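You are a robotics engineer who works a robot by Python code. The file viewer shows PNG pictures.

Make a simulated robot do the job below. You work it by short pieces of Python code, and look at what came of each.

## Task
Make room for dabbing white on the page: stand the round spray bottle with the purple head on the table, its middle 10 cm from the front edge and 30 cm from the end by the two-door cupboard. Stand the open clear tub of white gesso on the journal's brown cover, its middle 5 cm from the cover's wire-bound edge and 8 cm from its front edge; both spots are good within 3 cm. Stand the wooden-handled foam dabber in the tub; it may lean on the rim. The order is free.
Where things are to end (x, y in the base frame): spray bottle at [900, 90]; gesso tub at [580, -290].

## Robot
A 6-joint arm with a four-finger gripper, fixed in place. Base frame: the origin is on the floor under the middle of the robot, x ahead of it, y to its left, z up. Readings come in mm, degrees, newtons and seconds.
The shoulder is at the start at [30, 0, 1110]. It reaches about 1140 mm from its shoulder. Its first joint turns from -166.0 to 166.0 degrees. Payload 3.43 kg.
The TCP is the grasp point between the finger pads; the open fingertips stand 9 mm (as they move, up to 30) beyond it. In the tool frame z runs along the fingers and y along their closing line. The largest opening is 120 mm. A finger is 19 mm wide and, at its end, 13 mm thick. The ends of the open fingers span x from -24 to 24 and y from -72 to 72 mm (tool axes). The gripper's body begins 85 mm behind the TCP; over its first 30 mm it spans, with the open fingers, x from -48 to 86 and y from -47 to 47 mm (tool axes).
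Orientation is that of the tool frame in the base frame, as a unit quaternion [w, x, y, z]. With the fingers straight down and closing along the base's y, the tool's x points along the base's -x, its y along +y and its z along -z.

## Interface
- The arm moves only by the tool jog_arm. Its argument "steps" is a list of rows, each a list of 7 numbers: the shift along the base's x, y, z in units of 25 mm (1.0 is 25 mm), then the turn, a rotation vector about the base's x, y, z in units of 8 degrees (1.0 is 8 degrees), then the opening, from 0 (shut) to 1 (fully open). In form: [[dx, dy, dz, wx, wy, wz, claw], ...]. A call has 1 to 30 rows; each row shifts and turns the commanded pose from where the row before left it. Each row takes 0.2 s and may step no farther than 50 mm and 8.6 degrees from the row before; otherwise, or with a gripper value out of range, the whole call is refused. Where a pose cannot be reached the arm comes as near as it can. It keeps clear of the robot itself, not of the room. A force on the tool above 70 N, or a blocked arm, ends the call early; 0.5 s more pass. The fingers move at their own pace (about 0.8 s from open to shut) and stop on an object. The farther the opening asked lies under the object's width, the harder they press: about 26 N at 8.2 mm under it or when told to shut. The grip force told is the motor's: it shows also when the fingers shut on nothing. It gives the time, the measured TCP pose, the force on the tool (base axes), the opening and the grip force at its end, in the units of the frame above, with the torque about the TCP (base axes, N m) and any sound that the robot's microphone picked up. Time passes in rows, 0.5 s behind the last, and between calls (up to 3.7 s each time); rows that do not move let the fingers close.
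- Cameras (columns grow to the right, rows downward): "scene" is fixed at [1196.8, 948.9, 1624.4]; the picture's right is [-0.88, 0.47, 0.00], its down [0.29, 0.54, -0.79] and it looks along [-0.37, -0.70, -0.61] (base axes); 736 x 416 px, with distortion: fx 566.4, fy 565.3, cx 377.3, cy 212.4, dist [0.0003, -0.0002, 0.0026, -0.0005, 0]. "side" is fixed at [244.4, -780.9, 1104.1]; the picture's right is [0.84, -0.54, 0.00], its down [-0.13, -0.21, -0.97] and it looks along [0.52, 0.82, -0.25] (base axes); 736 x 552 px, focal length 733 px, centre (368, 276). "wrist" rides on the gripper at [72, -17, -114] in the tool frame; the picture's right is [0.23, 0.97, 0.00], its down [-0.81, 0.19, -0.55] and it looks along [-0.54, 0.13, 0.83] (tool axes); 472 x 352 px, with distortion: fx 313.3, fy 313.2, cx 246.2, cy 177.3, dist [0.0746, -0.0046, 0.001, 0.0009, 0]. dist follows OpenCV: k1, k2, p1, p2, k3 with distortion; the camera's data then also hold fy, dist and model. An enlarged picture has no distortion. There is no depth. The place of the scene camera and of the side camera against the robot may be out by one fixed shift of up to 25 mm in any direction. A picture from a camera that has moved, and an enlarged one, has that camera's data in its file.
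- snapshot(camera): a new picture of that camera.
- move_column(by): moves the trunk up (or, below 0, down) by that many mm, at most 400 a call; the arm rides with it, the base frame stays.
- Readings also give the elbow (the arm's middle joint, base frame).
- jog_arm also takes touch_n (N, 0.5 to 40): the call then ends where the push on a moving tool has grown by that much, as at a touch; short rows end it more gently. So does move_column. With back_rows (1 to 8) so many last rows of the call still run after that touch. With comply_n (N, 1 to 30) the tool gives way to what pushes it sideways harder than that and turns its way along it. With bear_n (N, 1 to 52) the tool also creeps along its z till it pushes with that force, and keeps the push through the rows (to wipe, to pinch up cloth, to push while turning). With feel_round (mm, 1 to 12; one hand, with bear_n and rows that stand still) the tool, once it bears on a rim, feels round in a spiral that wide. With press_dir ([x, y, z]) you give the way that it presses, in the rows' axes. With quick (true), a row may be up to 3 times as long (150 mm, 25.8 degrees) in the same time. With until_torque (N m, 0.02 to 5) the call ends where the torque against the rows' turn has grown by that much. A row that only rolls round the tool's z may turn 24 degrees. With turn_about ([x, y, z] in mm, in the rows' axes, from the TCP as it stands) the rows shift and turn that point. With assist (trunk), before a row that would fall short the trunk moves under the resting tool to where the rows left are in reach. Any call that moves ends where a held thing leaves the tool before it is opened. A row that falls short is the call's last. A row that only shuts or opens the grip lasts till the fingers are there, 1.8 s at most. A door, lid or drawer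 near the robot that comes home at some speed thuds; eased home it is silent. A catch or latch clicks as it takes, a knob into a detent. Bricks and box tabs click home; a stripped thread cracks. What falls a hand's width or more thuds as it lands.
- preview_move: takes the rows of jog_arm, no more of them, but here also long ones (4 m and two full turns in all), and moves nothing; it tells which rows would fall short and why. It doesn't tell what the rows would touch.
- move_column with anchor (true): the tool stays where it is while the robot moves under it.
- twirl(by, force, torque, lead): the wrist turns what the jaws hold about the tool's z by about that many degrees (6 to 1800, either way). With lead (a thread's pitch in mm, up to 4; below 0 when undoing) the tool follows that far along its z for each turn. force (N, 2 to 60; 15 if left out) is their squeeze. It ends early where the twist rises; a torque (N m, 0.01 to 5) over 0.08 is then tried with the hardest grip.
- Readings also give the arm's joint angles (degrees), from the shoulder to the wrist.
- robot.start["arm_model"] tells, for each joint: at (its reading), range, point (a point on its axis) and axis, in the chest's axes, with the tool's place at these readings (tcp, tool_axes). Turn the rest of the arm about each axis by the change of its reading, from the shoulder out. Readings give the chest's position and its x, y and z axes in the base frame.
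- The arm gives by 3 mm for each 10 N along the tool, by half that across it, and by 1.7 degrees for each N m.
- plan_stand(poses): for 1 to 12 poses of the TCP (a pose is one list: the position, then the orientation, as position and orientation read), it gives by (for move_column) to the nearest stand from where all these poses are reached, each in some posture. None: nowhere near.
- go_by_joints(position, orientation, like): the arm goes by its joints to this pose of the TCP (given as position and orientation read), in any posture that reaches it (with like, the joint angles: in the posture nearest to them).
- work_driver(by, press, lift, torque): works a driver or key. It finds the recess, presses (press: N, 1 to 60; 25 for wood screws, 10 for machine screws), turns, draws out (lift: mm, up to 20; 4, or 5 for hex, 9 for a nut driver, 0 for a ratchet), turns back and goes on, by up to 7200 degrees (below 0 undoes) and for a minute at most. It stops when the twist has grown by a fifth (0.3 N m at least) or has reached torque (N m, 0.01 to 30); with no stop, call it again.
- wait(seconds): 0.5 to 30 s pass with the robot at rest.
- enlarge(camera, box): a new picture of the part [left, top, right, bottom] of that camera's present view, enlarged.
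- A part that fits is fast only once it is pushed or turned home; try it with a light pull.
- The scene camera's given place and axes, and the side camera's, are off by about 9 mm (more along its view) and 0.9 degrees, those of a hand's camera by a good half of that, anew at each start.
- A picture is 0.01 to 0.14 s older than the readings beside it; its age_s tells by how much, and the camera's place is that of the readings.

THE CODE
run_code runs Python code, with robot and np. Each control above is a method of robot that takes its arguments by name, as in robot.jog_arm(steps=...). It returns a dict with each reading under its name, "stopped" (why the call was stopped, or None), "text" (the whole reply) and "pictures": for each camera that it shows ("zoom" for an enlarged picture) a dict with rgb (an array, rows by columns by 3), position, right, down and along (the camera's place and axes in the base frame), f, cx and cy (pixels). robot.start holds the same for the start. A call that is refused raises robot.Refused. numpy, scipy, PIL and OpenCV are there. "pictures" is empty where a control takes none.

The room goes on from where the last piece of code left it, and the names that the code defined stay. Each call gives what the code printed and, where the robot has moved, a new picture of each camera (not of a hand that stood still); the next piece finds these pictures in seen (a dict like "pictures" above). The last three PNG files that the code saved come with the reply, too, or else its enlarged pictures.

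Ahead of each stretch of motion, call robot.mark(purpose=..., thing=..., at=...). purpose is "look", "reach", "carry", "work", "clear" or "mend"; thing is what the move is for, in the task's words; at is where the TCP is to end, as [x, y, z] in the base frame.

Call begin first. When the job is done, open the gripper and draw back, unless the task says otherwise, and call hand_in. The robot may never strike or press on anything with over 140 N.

Request:
begin()

```text
The code runs in /workdir/runs/start0.
clock: 0.0
position: [512.8, -196.5, 1078.8]
orientation: [-0.001, 0.0, 1.0, 0.0]
ft_force: [0.0, -0.5, 1.5]
torque: [0.0, 0.04, 0.03]
grip_width: 119.4
finger_force: 0.1
joint angles: [22.4, 11.9, 0.0, 120.3, 0.0, 89.9, -22.4]
elbow: [109.4, -33.0, 1516.4]
trunk travel left (down, up): [-97.0, 443.0]
chest position: [2.7, -0.4, 1109.3]
chest axes: [[1.0, 0.0002, -0.0023], [-0.0002, 1.0, 0.0002], [0.0023, -0.0002, 1.0]]
at 0 s; pictures: scene, wrist, side
```

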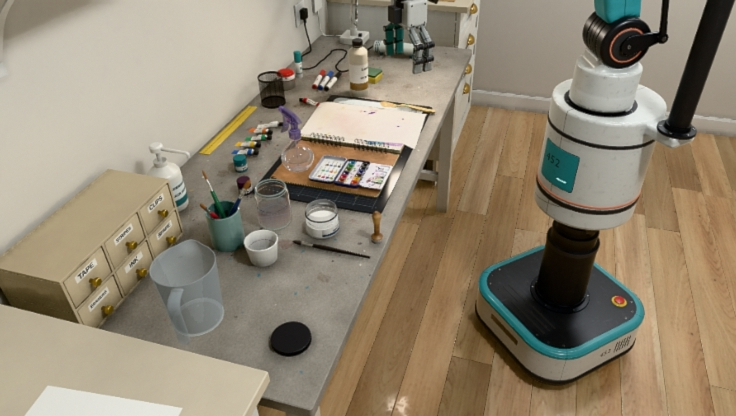

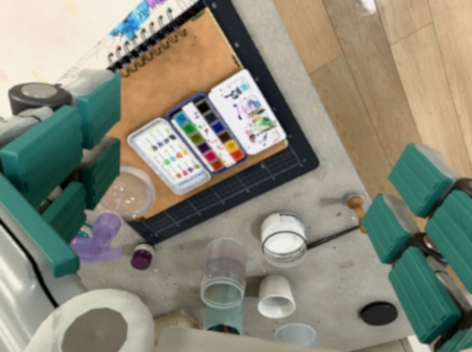

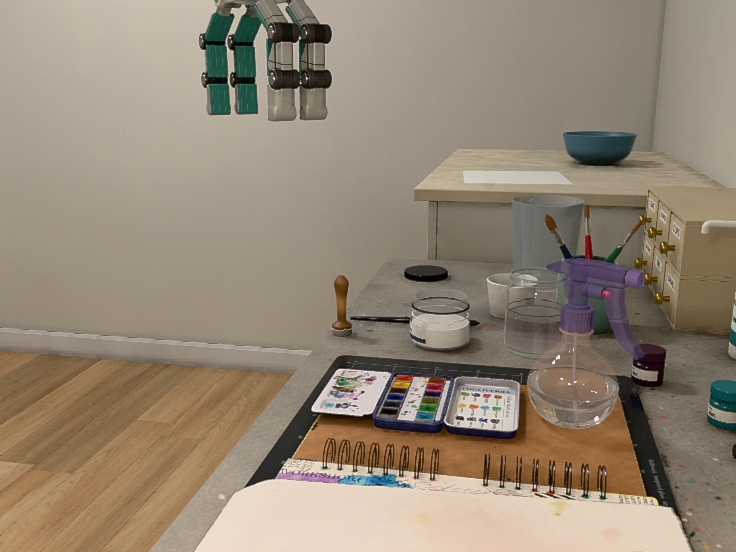

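```python
s=robot.start
for k,v in s.items():
    if k not in('pictures',): print(k,v)
for c,p in s['pictures'].items():
    print(c,{k:(v if k!='rgb' else v.shape) for k,v in p.items()})
from PIL import Image
def save(p,name,scale=1):
    im=Image.fromarray(np.asarray(p['rgb']).astype(np.uint8))
    if scale!=1: im=im.resize((int(im.width*scale),int(im.height*scale)),Image.LANCZOS)
    im.save(name)
save(s['pictures']['scene'],'scene0.png',2)
save(s['pictures']['side'],'side0.png',2)
save(s['pictures']['wrist'],'wrist0.png',3)
```

```text
stopped None
text clock: 0.0
position: [512.8, -196.5, 1078.8]
orientation: [-0.001, 0.0, 1.0, 0.0]
ft_force: [0.0, -0.5, 1.5]
torque: [0.0, 0.04, 0.03]
grip_width: 119.4
finger_force: 0.1
joint angles: [22.4, 11.9, 0.0, 120.3, 0.0, 89.9, -22.4]
elbow: [109.4, -33.0, 1516.4]
trunk travel left (down, up): [-97.0, 443.0]
chest position: [2.7, -0.4, 1109.3]
chest axes: [[1.0, 0.0002, -0.0023], [-0.0002, 1.0, 0.0002], [0.0023, -0.0002, 1.0]]
clock 0.0
position [512.8, -196.5, 1078.8]
orientation [-0.001, 0.0, 1.0, 0.0]
ft_force [0.0, -0.5, 1.5]
torque [0.0, 0.04, 0.03]
grip_width 119.4
finger_force 0.1
joint angles [22.4, 11.9, 0.0, 120.3, 0.0, 89.9, -22.4]
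elbow [109.4, -33.0, 1516.4]
trunk travel left (down, up) [-97.0, 443.0]
chest position [2.7, -0.4, 1109.3]
chest axes [[1.0, 0.0002, -0.0023], [-0.0002, 1.0, 0.0002], [0.0023, -0.0002, 1.0]]
arm_model {'at': [22.41, 11.94, 0.0, 120.25, 0.02, 89.93, -22.43], 'range': [[-164.0, 164.0], [-52.0, 84.0], [0.0, 0.0], [28.0, 167.0], [-164.0, 164.0], [-115.0, 115.0], [-172.0, 172.0]], 'point': [[27.8, 0.2, -174.2], [27.4, 0.2, 0.8], [51.0, -9.6, 123.0], [106.1, -32.5, 408.0], [413.1, -159.0, 215.3], [505.6, -197.2, 215.5], [505.8, -197.2, 150.5]], 'axis': [[0.0023, -0.0002, -1.0], [0.0, 0.0, 0.0], [0.0, 0.0, 0.0], [0.0, 0.0, 0.0], [0.9245, -0.3813, 0.0022], [0.3813, 0.9244, 0.0011], [0.0036, -0.0003, -1.0]], 'slides': [False, False, False, False, False, False, False], 'tcp': [506.5, -197.2, -27.5], 'tool_axes': [[-1.0, -0.0002, -0.0036], [-0.0002, 1.0, -0.0003], [0.0036, -0.0003, -1.0]]}
scene {'position': array([1196.8,  948.9, 1624.4]), 'right': array([-0.8811,  0.4729,  0.    ]), 'down': array([ 0.2904,  0.5411, -0.7892]), 'along': array([-0.3732, -0.6954, -0.6141]), 'f': 566.4, 'cx': 377.3, 'cy': 212.4, 'fy': 565.3, 'dist': array([ 0.0003, -0.0002,  0.0026, -0.0005,  0.    ]), 'model': 'radial', 'age_s': 0.046, 'rgb': (416, 736, 3)}
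wrist {'position': array([ 438.4, -215.7, 1193.4]), 'right': array([-0.229 ,  0.9734,  0.001 ]), 'down': array([0.8115, 0.1904, 0.5524]), 'along': array([ 0.5376,  0.1274, -0.8335]), 'f': 313.3, 'cx': 246.2, 'cy': 177.3, 'fy': 313.2, 'dist': array([ 0.0746, -0.0046,  0.001 ,  0.0009,  0.    ]), 'model': 'radial', 'age_s': 0.053, 'rgb': (352, 472, 3)}
side {'position': array([ 244.4, -780.9, 1104.1]), 'right': array([ 0.8432, -0.5376,  0.    ]), 'down': array([-0.133 , -0.2085, -0.9689]), 'along': array([ 0.5209,  0.817 , -0.2473]), 'f': 733.1, 'cx': 368.0, 'cy': 276.0, 'age_s': 0.034, 'rgb': (552, 736, 3)}
at 0 s; pictures: scene0.png, side0.png, wrist0.png
```

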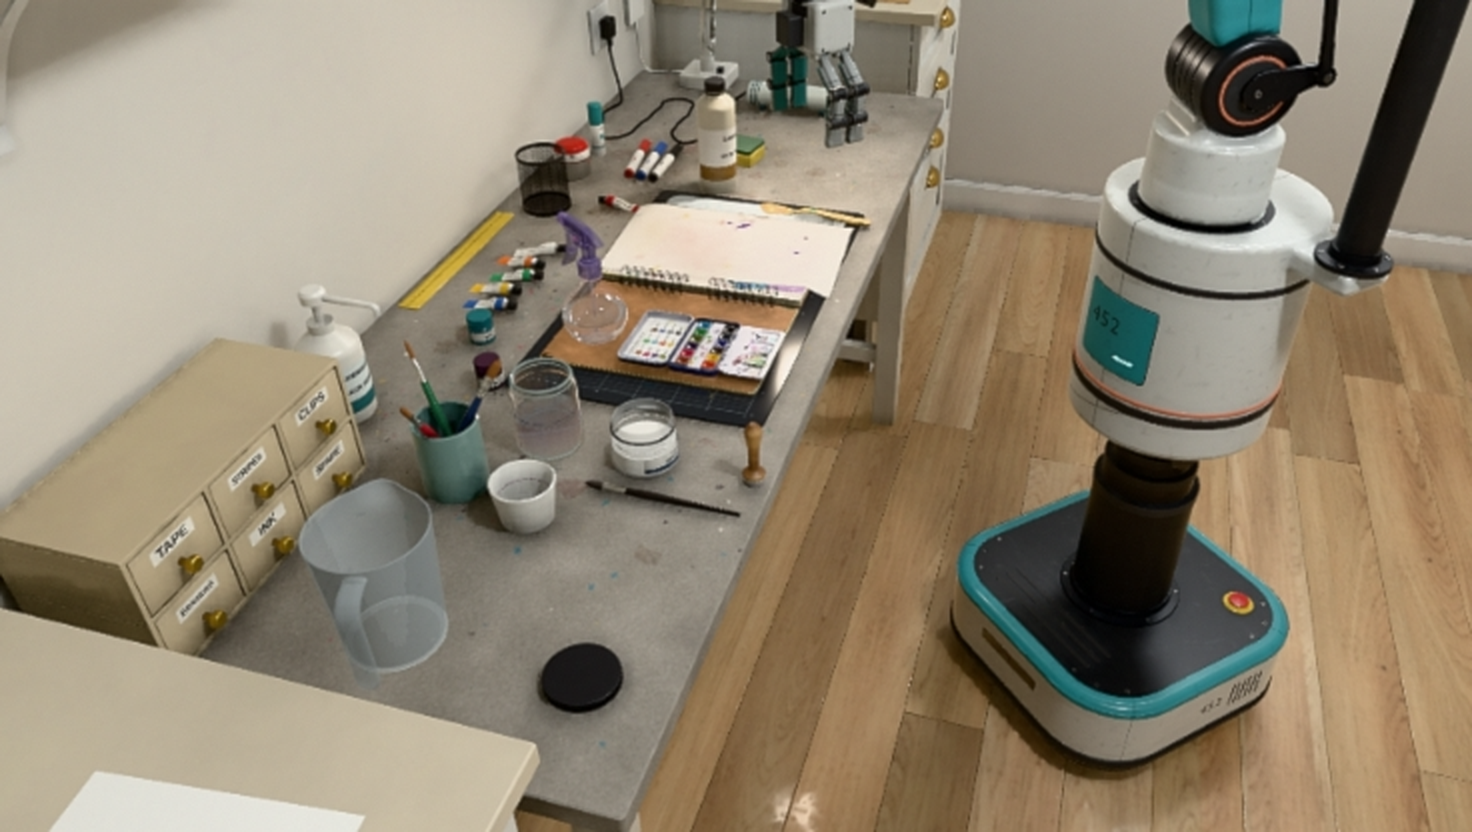

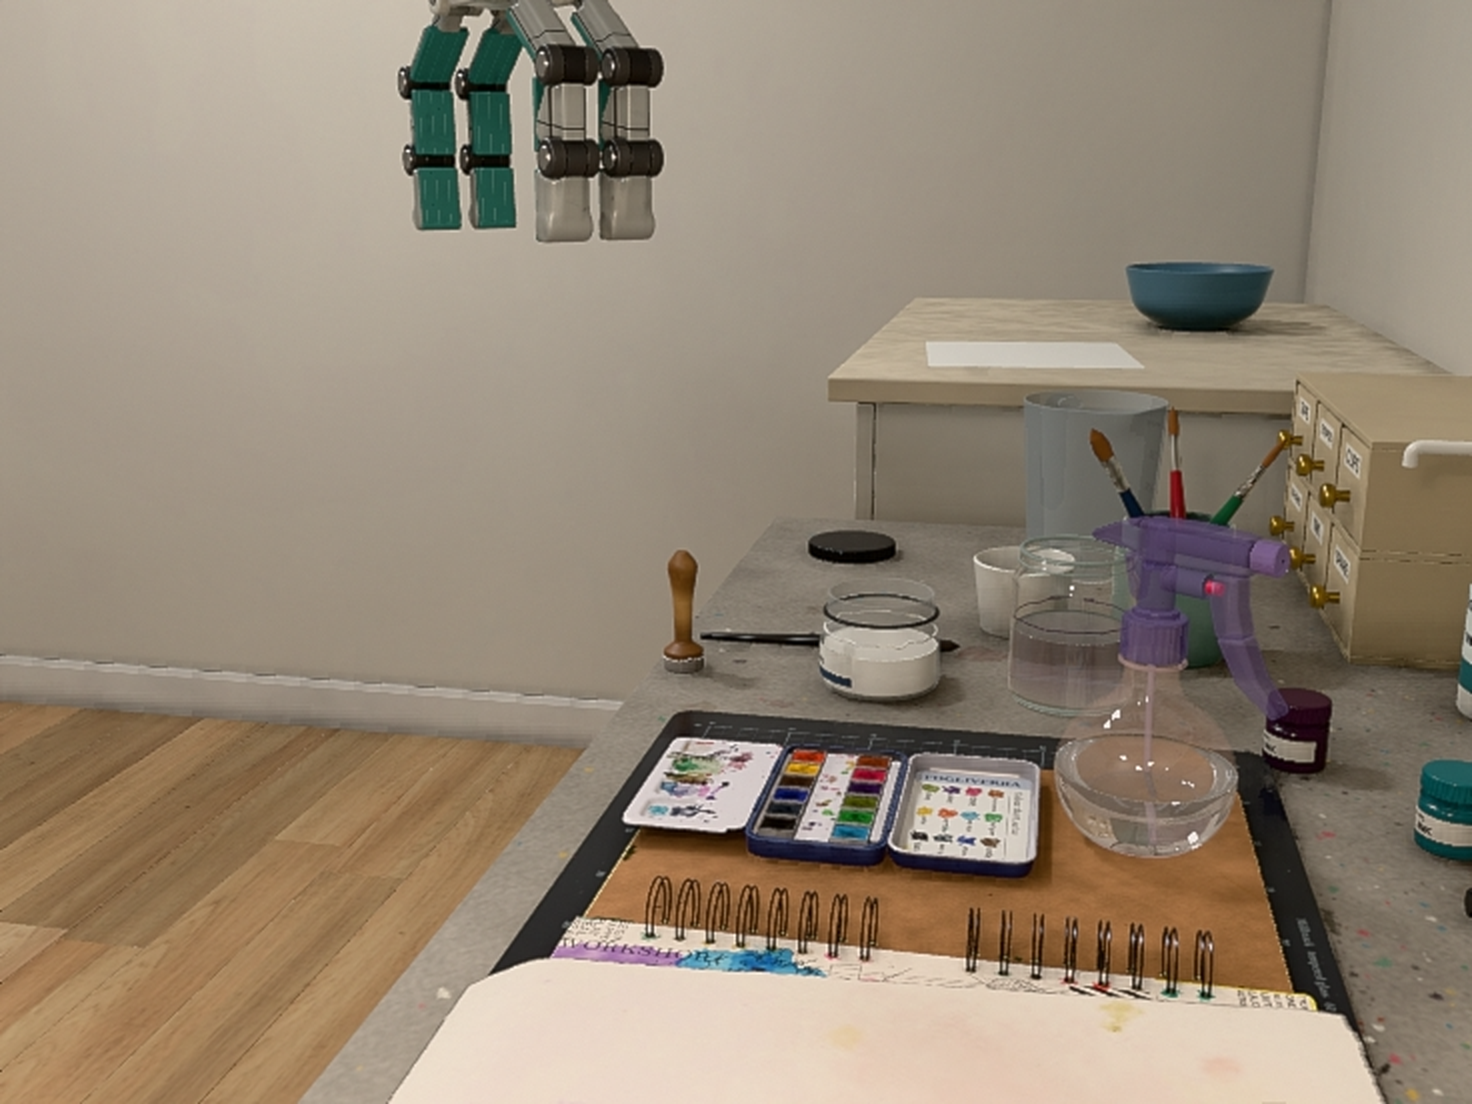

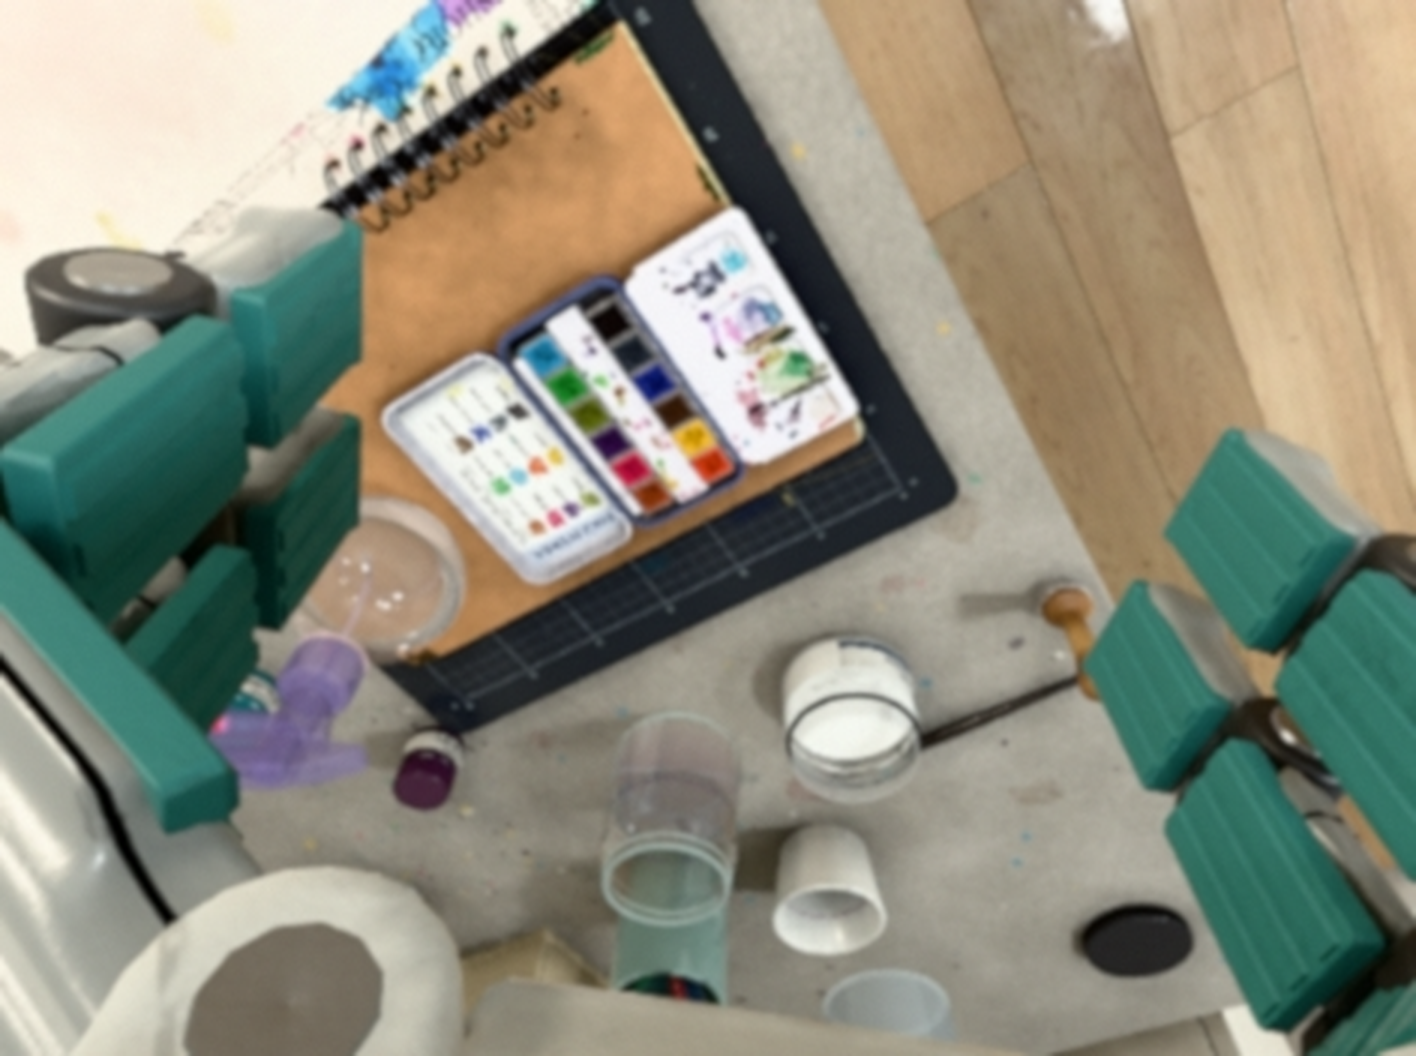

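```python
import cv2
def ray(p,u,v):
    fx=p['f'];fy=p.get('fy',fx)
    if 'dist' in p and p['dist'] is not None:
        K=np.array([[fx,0,p['cx']],[0,fy,p['cy']],[0,0,1.]])
        x,y=cv2.undistortPoints(np.array([[[u,v]]],float),K,np.array(p['dist'],float))[0,0]
    else:
        x=(u-p['cx'])/fx;y=(v-p['cy'])/fy
    d=np.array(p['along'])+x*np.array(p['right'])+y*np.array(p['down'])
    return np.array(p['position'],float),d/np.linalg.norm(d)
def proj(p,P):
    P=np.atleast_2d(np.array(P,float))-np.array(p['position'])
    R=np.array([p['right'],p['down'],p['along']])
    Q=P@R.T
    fx=p['f'];fy=p.get('fy',fx)
    K=np.array([[fx,0,p['cx']],[0,fy,p['cy']],[0,0,1.]])
    d=np.array(p['dist'],float) if 'dist' in p and p['dist'] is not None else np.zeros(5)
    return cv2.projectPoints(Q,np.zeros(3),np.zeros(3),K,d)[0][:,0,:]
def onz(p,u,v,z):
    o,d=ray(p,u,v);return o+d*(z-o[2])/d[2]
def tri(obs):
    A=np.zeros((3,3));b=np.zeros(3);rs=[]
    for p,u,v in obs:
        o,d=ray(p,u,v);M=np.eye(3)-np.outer(d,d);A+=M;b+=M@o;rs.append((o,M))
    X=np.linalg.solve(A,b)
    return X,[round(float(np.linalg.norm(M@(X-o))),1) for o,M in rs]
np.set_printoptions(precision=1,suppress=True)
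P0=s['pictures']
Z={}
def zoom(cam,box,name):
    r=robot.enlarge(camera=cam,box=box);p=r['pictures']['zoom'];Z[name]=p;save(p,name+'.png')
    print(name,p['rgb'].shape,p['f'],p['cx'],p['cy']);return p
zoom('side',[500,230,680,440],'sideB')
zoom('side',[310,255,490,375],'sideT')
zoom('scene',[250,90,410,260],'sceneA')
```

```text
sideB (552, 736, 3) 1926.9 -215.5 120.9
sideT (552, 736, 3) 2997.4 237.2 116.5
sceneA (416, 736, 3) 1381.5 483.3 299.7
at 0 s; pictures: sideB.png, sideT.png, sceneA.png
```

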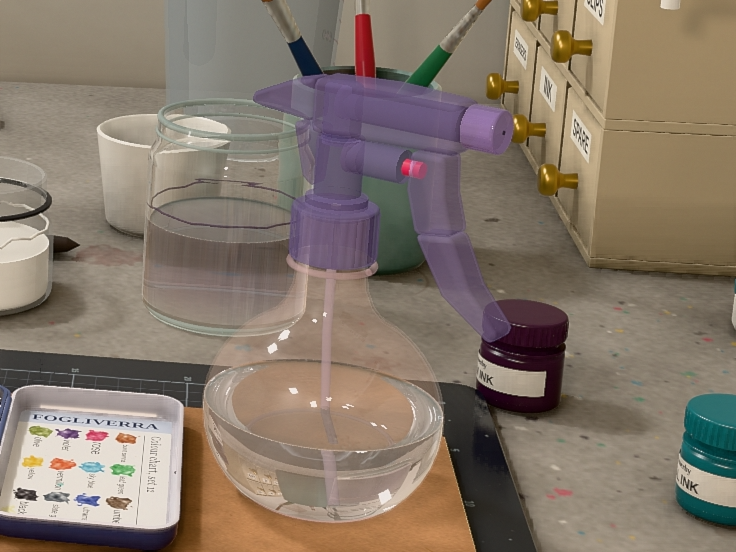

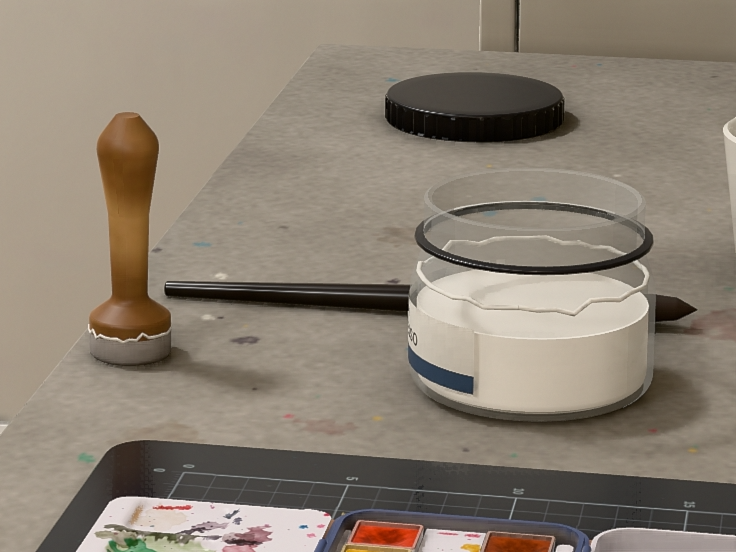

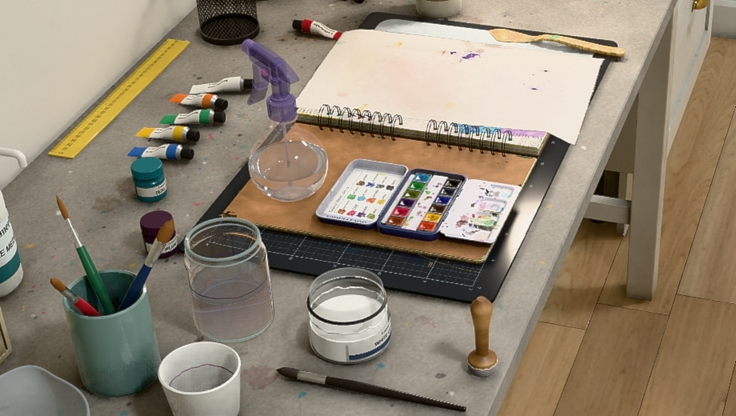

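```python
zoom('scene',[280,190,403,260],'sceneT')
zoom('scene',[250,100,380,173],'sceneB')
zoom('wrist',[230,160,410,295],'wristT')
```

```text
sceneT (416, 736, 3) 3361.9 580.5 133.2
sceneB (416, 736, 3) 3204.2 720.5 638.7
wristT (351, 472, 3) 822.0 46.6 45.4
at 0 s; pictures: sceneT.png, sceneB.png, wristT.png
```

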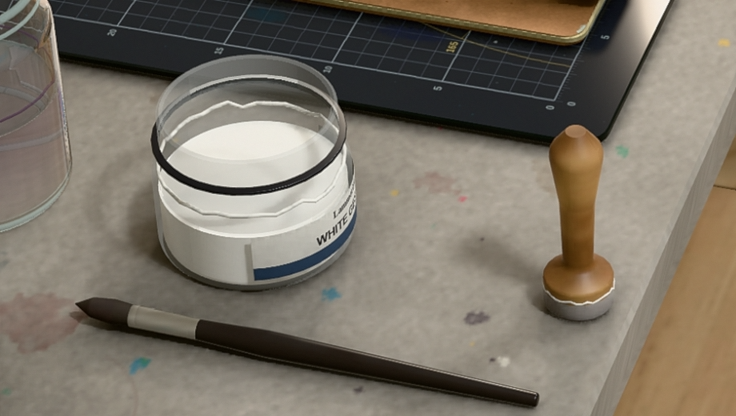

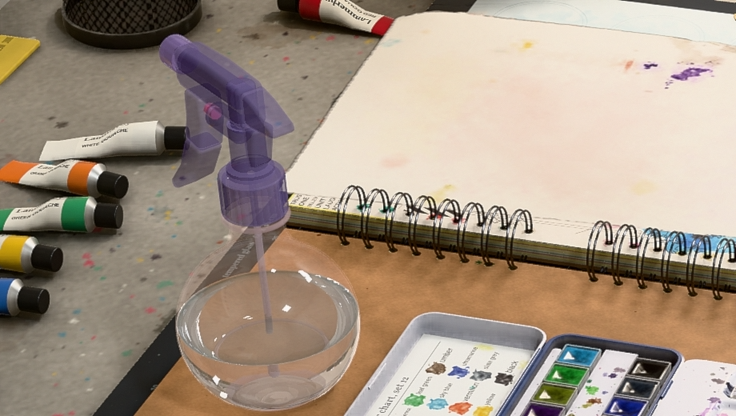

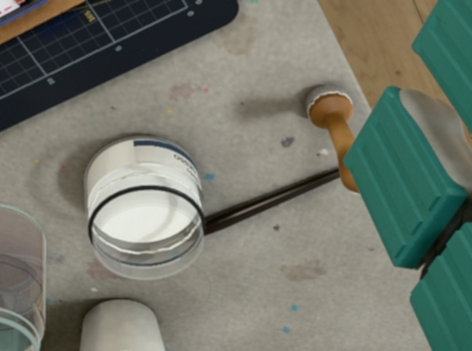

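```python
F={
'green':[('sceneT',622,151),('sideT',86,458)],
'red':[('sceneT',463,199),('sideT',289,416),('wristT',205,90)],
'yellow':[('sceneT',393,193),('sideT',377,418),('wristT',167,111)],
'dark':[('sceneT',476,317),('sideT',244,340),('wristT',288,142)],
'white':[('sceneT',502,362),('sideT',208,317),('wristT',322,152)],
'bend':[('sceneT',537,399),('sideT',165,289)],
'btip':[('sceneT',75,304),('sideT',697,309)],
'dtop':[('sceneT',575,131),('sideT',128,115)],
'blue':[('sceneT',331,294),('wristT',210,176)],
'pink':[('sceneB',212,110),('sideB',414,168)],
}
for k,o in F.items():
    ob=[(Z[n],u,v) for n,u,v in o]
    print(k,*tri(ob))
    if len(ob)==3:
        print('   sc-w',*tri([ob[0],ob[2]]),' si-w',*tri(ob[1:]),' sc-si',*tri(ob[:2]))
zoom('side',[180,0,360,135],'sideG')
zoom('scene',[350,0,490,79],'sceneG')
```

```text
green [673.3  -6.1 767.8] [7.5, 7.5]
red [735.5 -29.1 761.5] [12.0, 15.9, 11.8]
   sc-w [731.4 -32.6 747.8] [5.5, 5.5]  si-w [720.8 -51.1 783.2] [7.2, 7.2]  sc-si [745.5 -10.5 768.1] [8.5, 8.5]
yellow [758.1 -47.4 761.3] [12.4, 16.1, 12.3]
   sc-w [754.6 -51.5 746.9] [5.8, 5.8]  si-w [741.6 -69.2 783.9] [7.1, 7.1]  sc-si [768.3 -28.  768. ] [8.4, 8.4]
dark [764.8  41.7 761.9] [10.8, 15.3, 11.7]
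   sc-w [760.7  38.5 749.2] [5.0, 5.0]  si-w [747.3  15.2 784.5] [6.9, 6.9]  sc-si [773.8  59.1 769.5] [7.6, 7.6]
white [768.   69.5 761.5] [11.0, 15.5, 12.3]
   sc-w [764.   66.2 748.5] [5.5, 5.5]  si-w [748.8  39.5 785.7] [6.5, 6.5]  sc-si [776.9  87.5 769.7] [7.5, 7.5]
bend [776.3 115.7 772.8] [7.2, 7.2]
btip [910.2 -18.8 775.9] [9.9, 9.9]
dtop [735.3  70.4 853.7] [6.8, 6.8]
blue [804.5  -3.5 747.8] [5.1, 5.1]
pink [ 785.1 -336.   910.8] [10.9, 10.9]
sideG (552, 736, 3) 2997.4 768.7 1128.5
sceneG (416, 736, 3) 2957.8 144.1 1115.1
at 0 s; pictures: sideG.png, sceneG.png
```

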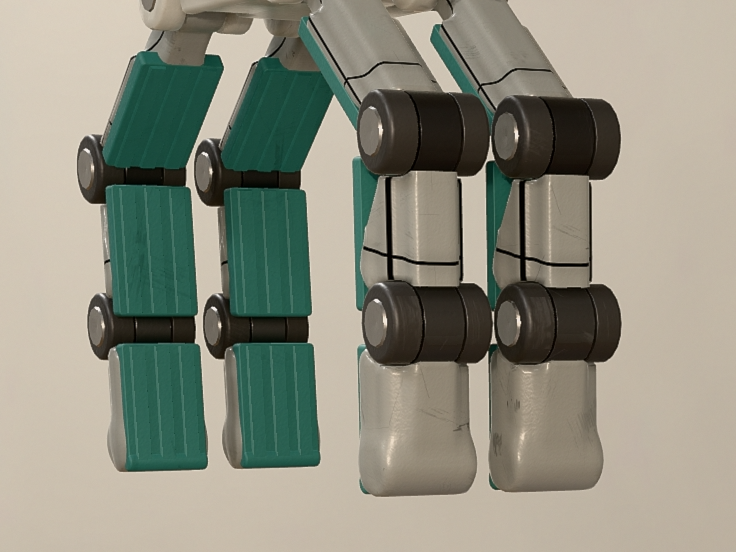

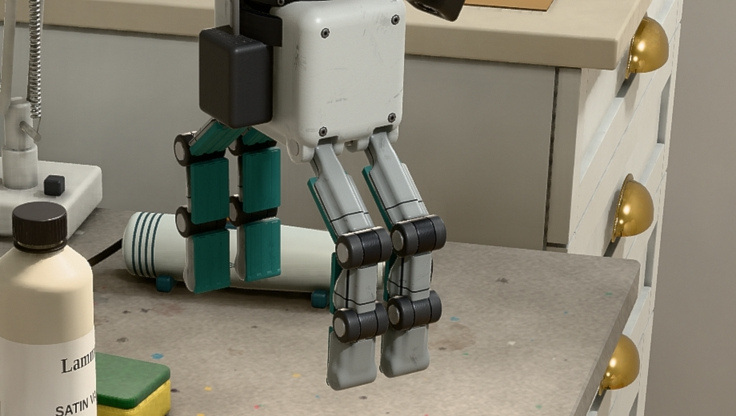

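```python
zoom('scene',[290,135,413,205],'sceneP')
zoom('side',[300,340,530,500],'sideP')
p=zoom('wrist',[120,40,330,197],'wristP'); save(p,'wristP.png',2)
```

```text
sceneP (416, 736, 3) 3354.0 520.7 459.9
sideP (552, 736, 3) 2345.8 217.6 -184.8
wristP (351, 472, 3) 707.6 282.8 306.3
at 0 s; pictures: sceneP.png, sideP.png, wristP.png
```

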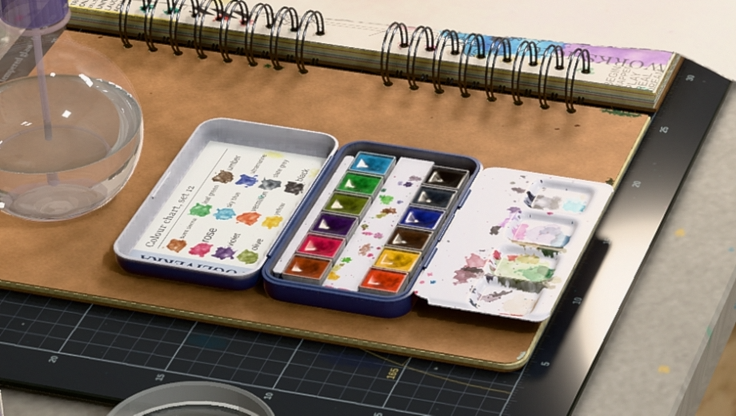

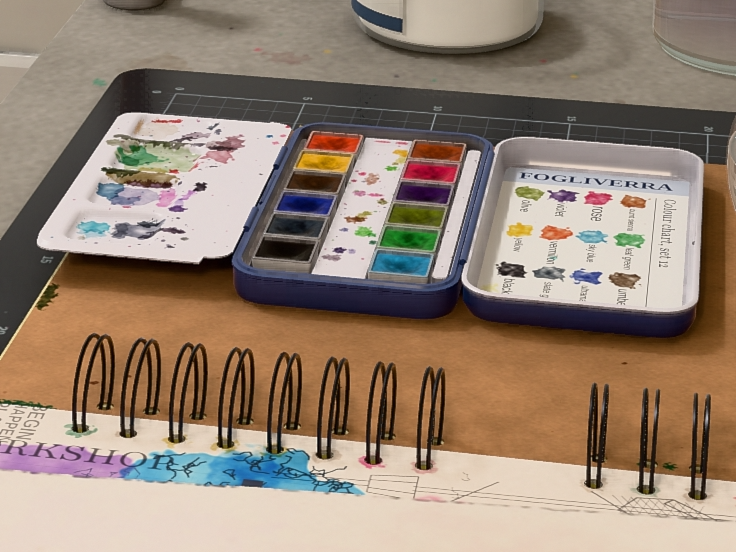

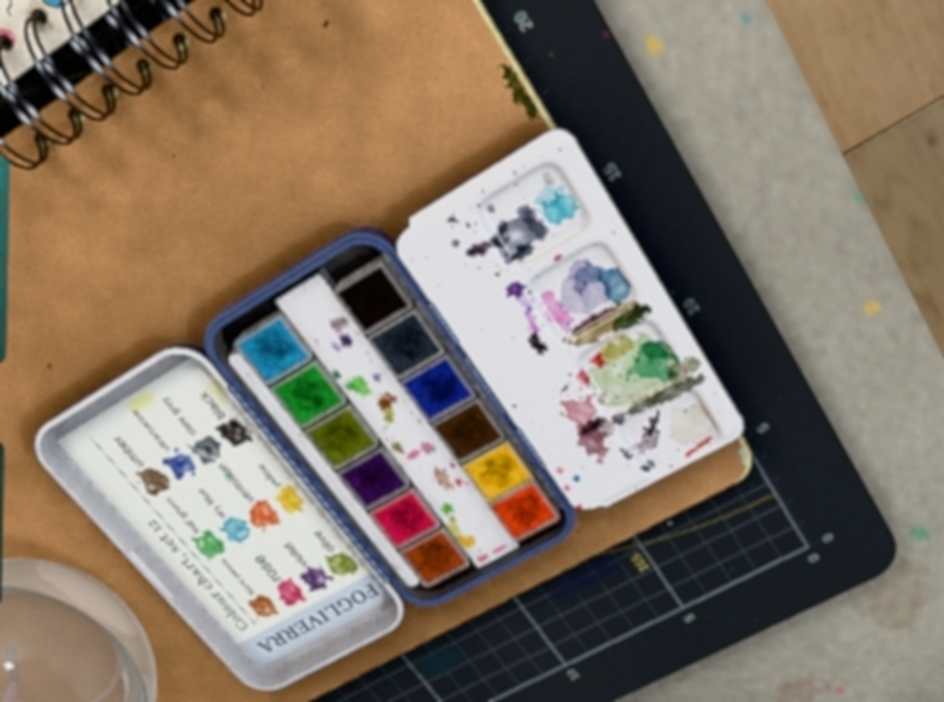

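```python
from scipy.spatial.transform import Rotation as Rot
from scipy.optimize import least_squares
for c in P0: Z[c+'0']=P0[c]
def W(u,v): return ('wristP',(u+.5)/2-.5,(v+.5)/2-.5)
F['green'].append(W(920,533))
F.update({
'pblue':[('sceneP',372,164),('sideP',402,264),W(272,347)],
'porange':[('sceneP',384,281),('sideP',334,142),W(526,512)],
'pbrown':[('sceneP',308,267),('sideP',438,151),W(435,559)],
'pblack':[('sceneP',445,178),('sideP',285,251),W(373,297)],
'cumber':[('sceneP',223,177),('sideP',625,281),W(153,481)],
'cblack':[('sceneP',294,187),('sideP',513,270),W(233,432)],
'csienna':[('sceneP',177,245),('sideP',634,201),W(263,605)],
'colive':[('sceneP',248,257),('sideP',529,193),W(341,565)],
'y1':[('sceneP',680,233),W(654,45)],
'y2':[('sceneP',664,369),W(872,307)],
'm00':[('sceneT',558,100),('sideT',183,473),W(807,547)],
'lid':[('scene0',290.5,336),('sideT',475,93),('wrist0',1139/3,944/3)],
'speck':[('sceneP',553,127),('sideP',97,361),W(326,23)],
})
del F['speck']
TAB=['green','red','yellow','dark','white','blue','y1','y2']
zt=1069.8
KN=[('sideG',127,471,[488.8,-136.8,zt]),('sideG',207,468,[507.8,-136.8,zt]),('sideG',243,467,[517.8,-136.8,zt]),('sideG',320,465,[536.8,-136.8,zt]),
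('sceneG',195,293,[536.8,-256.2,zt]),('sceneG',229,288,[517.8,-256.2,zt]),('sceneG',246,281,[507.8,-256.2,zt]),('sceneG',280,275,[488.8,-256.2,zt])]
def camof(n):
    for i,c in enumerate(['scene','side','wrist']):
        if n.startswith(c): return i
def corr(n,x=None,p=None):
    if x is None: x=CAL
    p=dict(Z[n] if p is None else p);i=camof(n);d=x[6*i:6*i+6]
    R=np.array([p['right'],p['down'],p['along']]).T
    R2=R@Rot.from_rotvec(np.radians(d[3:])).as_matrix()
    p['position']=np.array(p['position'])+R@d[:3]+(x[18:21] if i<2 else 0)
    p['right'],p['down'],p['along']=R2.T
    return p
def bundle(F,KN,TAB,verbose=True,ztab=None):
    keys=list(F)
    X0=np.array([tri([(Z[n],u,v) for n,u,v in F[k]])[0] for k in keys])
    def res(x,det=False):
        C={};r=[];lab=[]
        def c(n):
            if n not in C: C[n]=corr(n,x)
            return C[n]
        X=x[22:].reshape(-1,3)
        def pr(p,P):
            if 'dist' in p: return proj(p,P)[0]
            q=np.array(P)-p['position'];a=q@p['along']
            return np.array([p['cx']+p['f']*(q@p['right'])/a,p['cy']+p['f']*(q@p['down'])/a])
        for k,P in zip(keys,X):
            for n,u,v in F[k]:
                e=(pr(c(n),P)-[u,v])/(1.5 if Z[n]['f']>1000 else 0.8);r+=list(e);lab+=[(k,n)]*2
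            if k in TAB: r.append((P[2]-x[21])/0.3);lab.append((k,'z'))
        for n,u,v,P in KN:
            r+=list((pr(c(n),P)-[u,v])/(Z[n]['f']/np.linalg.norm(np.array(P)-Z[n]['position'])*1.5));lab+=[('kn',n)]*2
        for i in range(3):
            sc=1 if i<2 else .55
            r+=list(x[6*i:6*i+6]/(np.array([4.5,4.5,8,.55,.55,.55])*sc));lab+=[('prior',i)]*6
        r+=list(x[18:21]/12);lab+=[('shift',0)]*3
        if ztab is not None: r.append((x[21]-ztab)/1.);lab.append(('ztab',0))
        return (np.array(r),lab) if det else np.array(r)
    x0=np.r_[np.zeros(21),760,X0.ravel()]
    o=least_squares(res,x0,loss='soft_l1',f_scale=2)
    r,lab=res(o.x,True)
    cov=np.linalg.inv(o.jac.T@o.jac);sd=np.sqrt(np.diag(cov))
    if verbose:
        print('cost',o.cost,'ztab',o.x[21],sd[21]);print(np.round(o.x[:18].reshape(3,6),2).tolist(),o.x[18:21])
        for k,P,e in zip(keys,o.x[22:].reshape(-1,3),sd[22:].reshape(-1,3)): print(k,P,e)
        print([(l,round(e,1)) for e,l in zip(r,lab) if abs(e)>1.8])
    return o.x[:22],dict(zip(keys,o.x[22:].reshape(-1,3)))
CAL,PT=bundle(F,KN,TAB)
```

```text
cost 19.776148252245534 ztab 759.6236557717483 2.0064385312181385
[[-2.65, -0.34, 0.84, 0.43, -0.41, 0.39], [-2.28, 1.22, -3.17, -0.48, 0.12, 0.66], [-2.99, 3.16, 2.8, -0.5, -0.08, -0.49]] [ -3.6 -11.3  -6. ]
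green [664.9 -37.1 759.7] [2.  2.7 2. ]
red [737.5 -41.1 759.6] [2.2 2.8 2. ]
yellow [760.1 -59.2 759.5] [2.3 2.8 2. ]
dark [766.1  29.1 759.7] [2.4 3.  2. ]
white [769.   56.5 759.6] [2.4 3.1 2. ]
bend [768.5  85.1 762.5] [2.5 3.2 2.1]
btip [903.3 -47.9 765.9] [2.7 3.3 2.3]
dtop [726.6  38.2 843.7] [2.2 3.  1.7]
blue [809.7 -11.7 759.6] [2.5 3.  2. ]
pink [ 778.7 -362.   904.7] [2.1 3.1 1.8]
pblue [ 639.7 -267.   779.6] [1.8 2.5 2. ]
porange [ 678.3 -176.9  779.8] [1.9 2.5 1.9]
pbrown [ 703.4 -203.2  779.9] [1.9 2.6 2. ]
pblack [ 615.6 -239.   779.6] [1.7 2.5 1.9]
cumber [ 700.8 -301.2  771.6] [1.9 2.7 2.1]
cblack [ 675.8 -276.8  772.1] [1.9 2.6 2.1]
csienna [ 742.6 -259.1  771.9] [2.  2.7 2.1]
colive [ 718.5 -234.3  772. ] [2.  2.6 2.1]
y1 [ 528.4 -173.   759.6] [1.8 2.4 2. ]
y2 [588.9 -83.4 759.7] [1.8 2.5 2. ]
m00 [676.1 -75.7 765.1] [2.  2.6 2. ]
lid [1010.2  220.4  771.1] [3.6 4.2 2.6]
[(('m00', 'sceneT'), np.float64(-2.0))]
at 0 s; pictures: none, as the robot has not moved
```

```python
zoom('scene',[130,180,410,416],'sceneN')
zoom('scene',[200,70,450,230],'sceneM')
def topview(n,z,xr,yr,sc=1.5,marks=(),p=None):
    p=corr(n) if p is None else p
    xs=np.arange(xr[1],xr[0],-1/sc);ys=np.arange(yr[1],yr[0],-1/sc)
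    Y,X=np.meshgrid(ys,xs)
    uv=proj(p,np.c_[X.ravel(),Y.ravel(),np.full(X.size,z)]).reshape(*X.shape,2).astype(np.float32)
    im=cv2.remap(np.ascontiguousarray(p['rgb']).astype(np.uint8),uv[...,0],uv[...,1],cv2.INTER_CUBIC)
    f=lambda x,y:(int((yr[1]-y)*sc),int((xr[1]-x)*sc))
    for x in range(int(np.ceil(xr[0]/100)*100),xr[1],100):
        cv2.line(im,f(x,yr[0]),f(x,yr[1]),(255,255,0),1);cv2.putText(im,str(x),f(x+2,yr[1]),0,.45,(255,0,0),1)
    for y in range(int(np.ceil(yr[0]/100)*100),yr[1],100):
        cv2.line(im,f(xr[0],y),f(xr[1],y),(255,255,0),1);cv2.putText(im,str(y),f(xr[1]-10,y),0,.45,(255,0,0),1)
    for x,y,r in marks: cv2.circle(im,f(x,y),int(r*sc),(255,0,0),1)
    return im
Image.fromarray(topview('sceneN',760,(600,1350),(-400,400),1.2,[(900,90,42)])).save('t1.png')
Image.fromarray(topview('sceneM',768,(300,950),(-750,100),1.3,[(580,-290,38)])).save('t2.png')
Image.fromarray(topview('wrist0',768,(400,950),(-500,100),1.6,[(580,-290,38)])).save('t3.png')
```

```text
sceneN (416, 736, 3) 997.7 556.8 57.7
sceneM (416, 736, 3) 1466.7 503.3 370.4
at 0 s; pictures: t1.png, t2.png, t3.png
```

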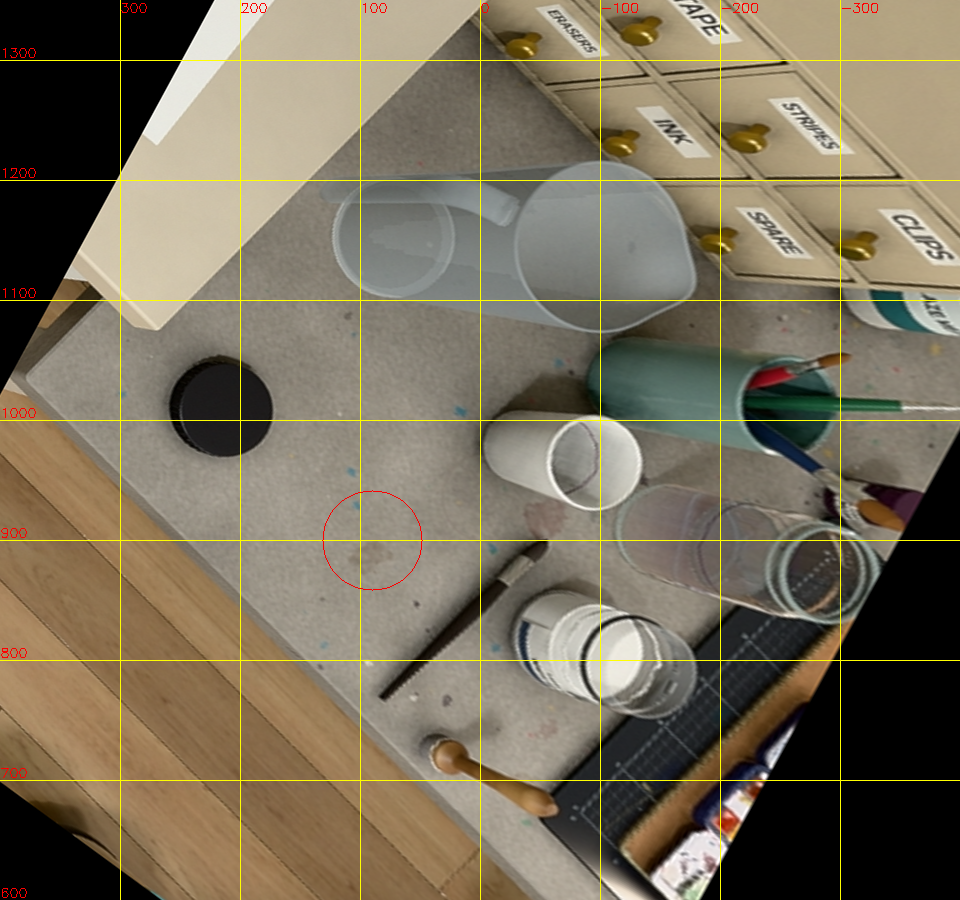

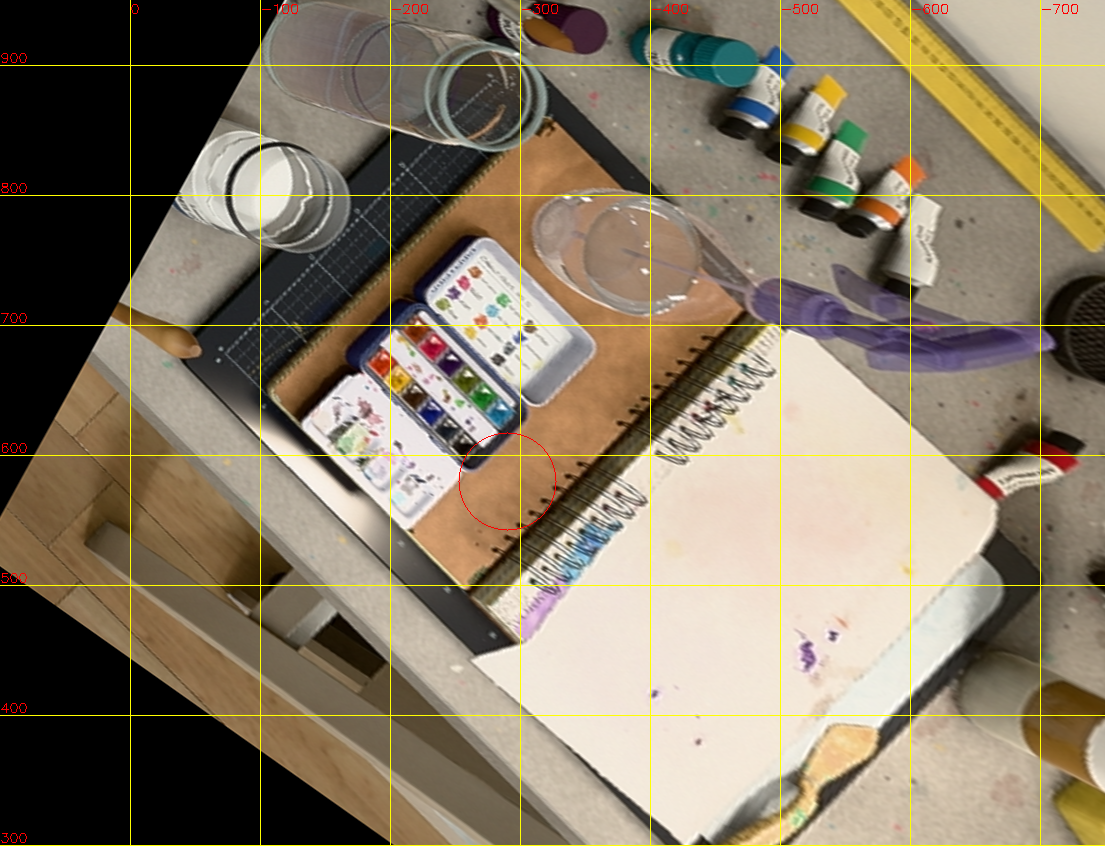

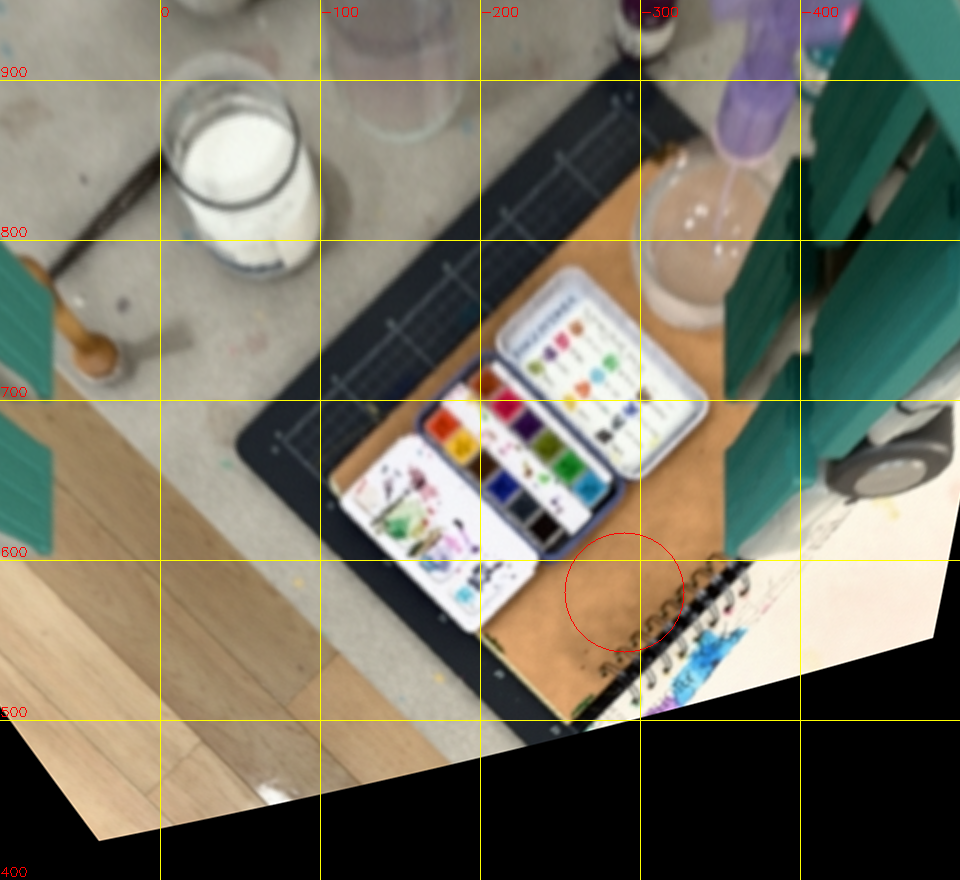

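```python
p=zoom('scene',[325,135,415,186],'sceneW'); save(p,'sceneW.png',2)
p=zoom('side',[295,395,455,495],'sideW'); save(p,'sideW.png',2)
p=zoom('wrist',[100,0,270,127],'wristW'); save(p,'wristW.png',3)
```

```text
sceneW (416, 736, 3) 4603.7 427.3 631.3
sideW (552, 736, 3) 3372.1 335.8 -501.4
wristW (351, 472, 3) 882.0 405.2 489.5
at 0 s; pictures: sceneW.png, sideW.png, wristW.png
```

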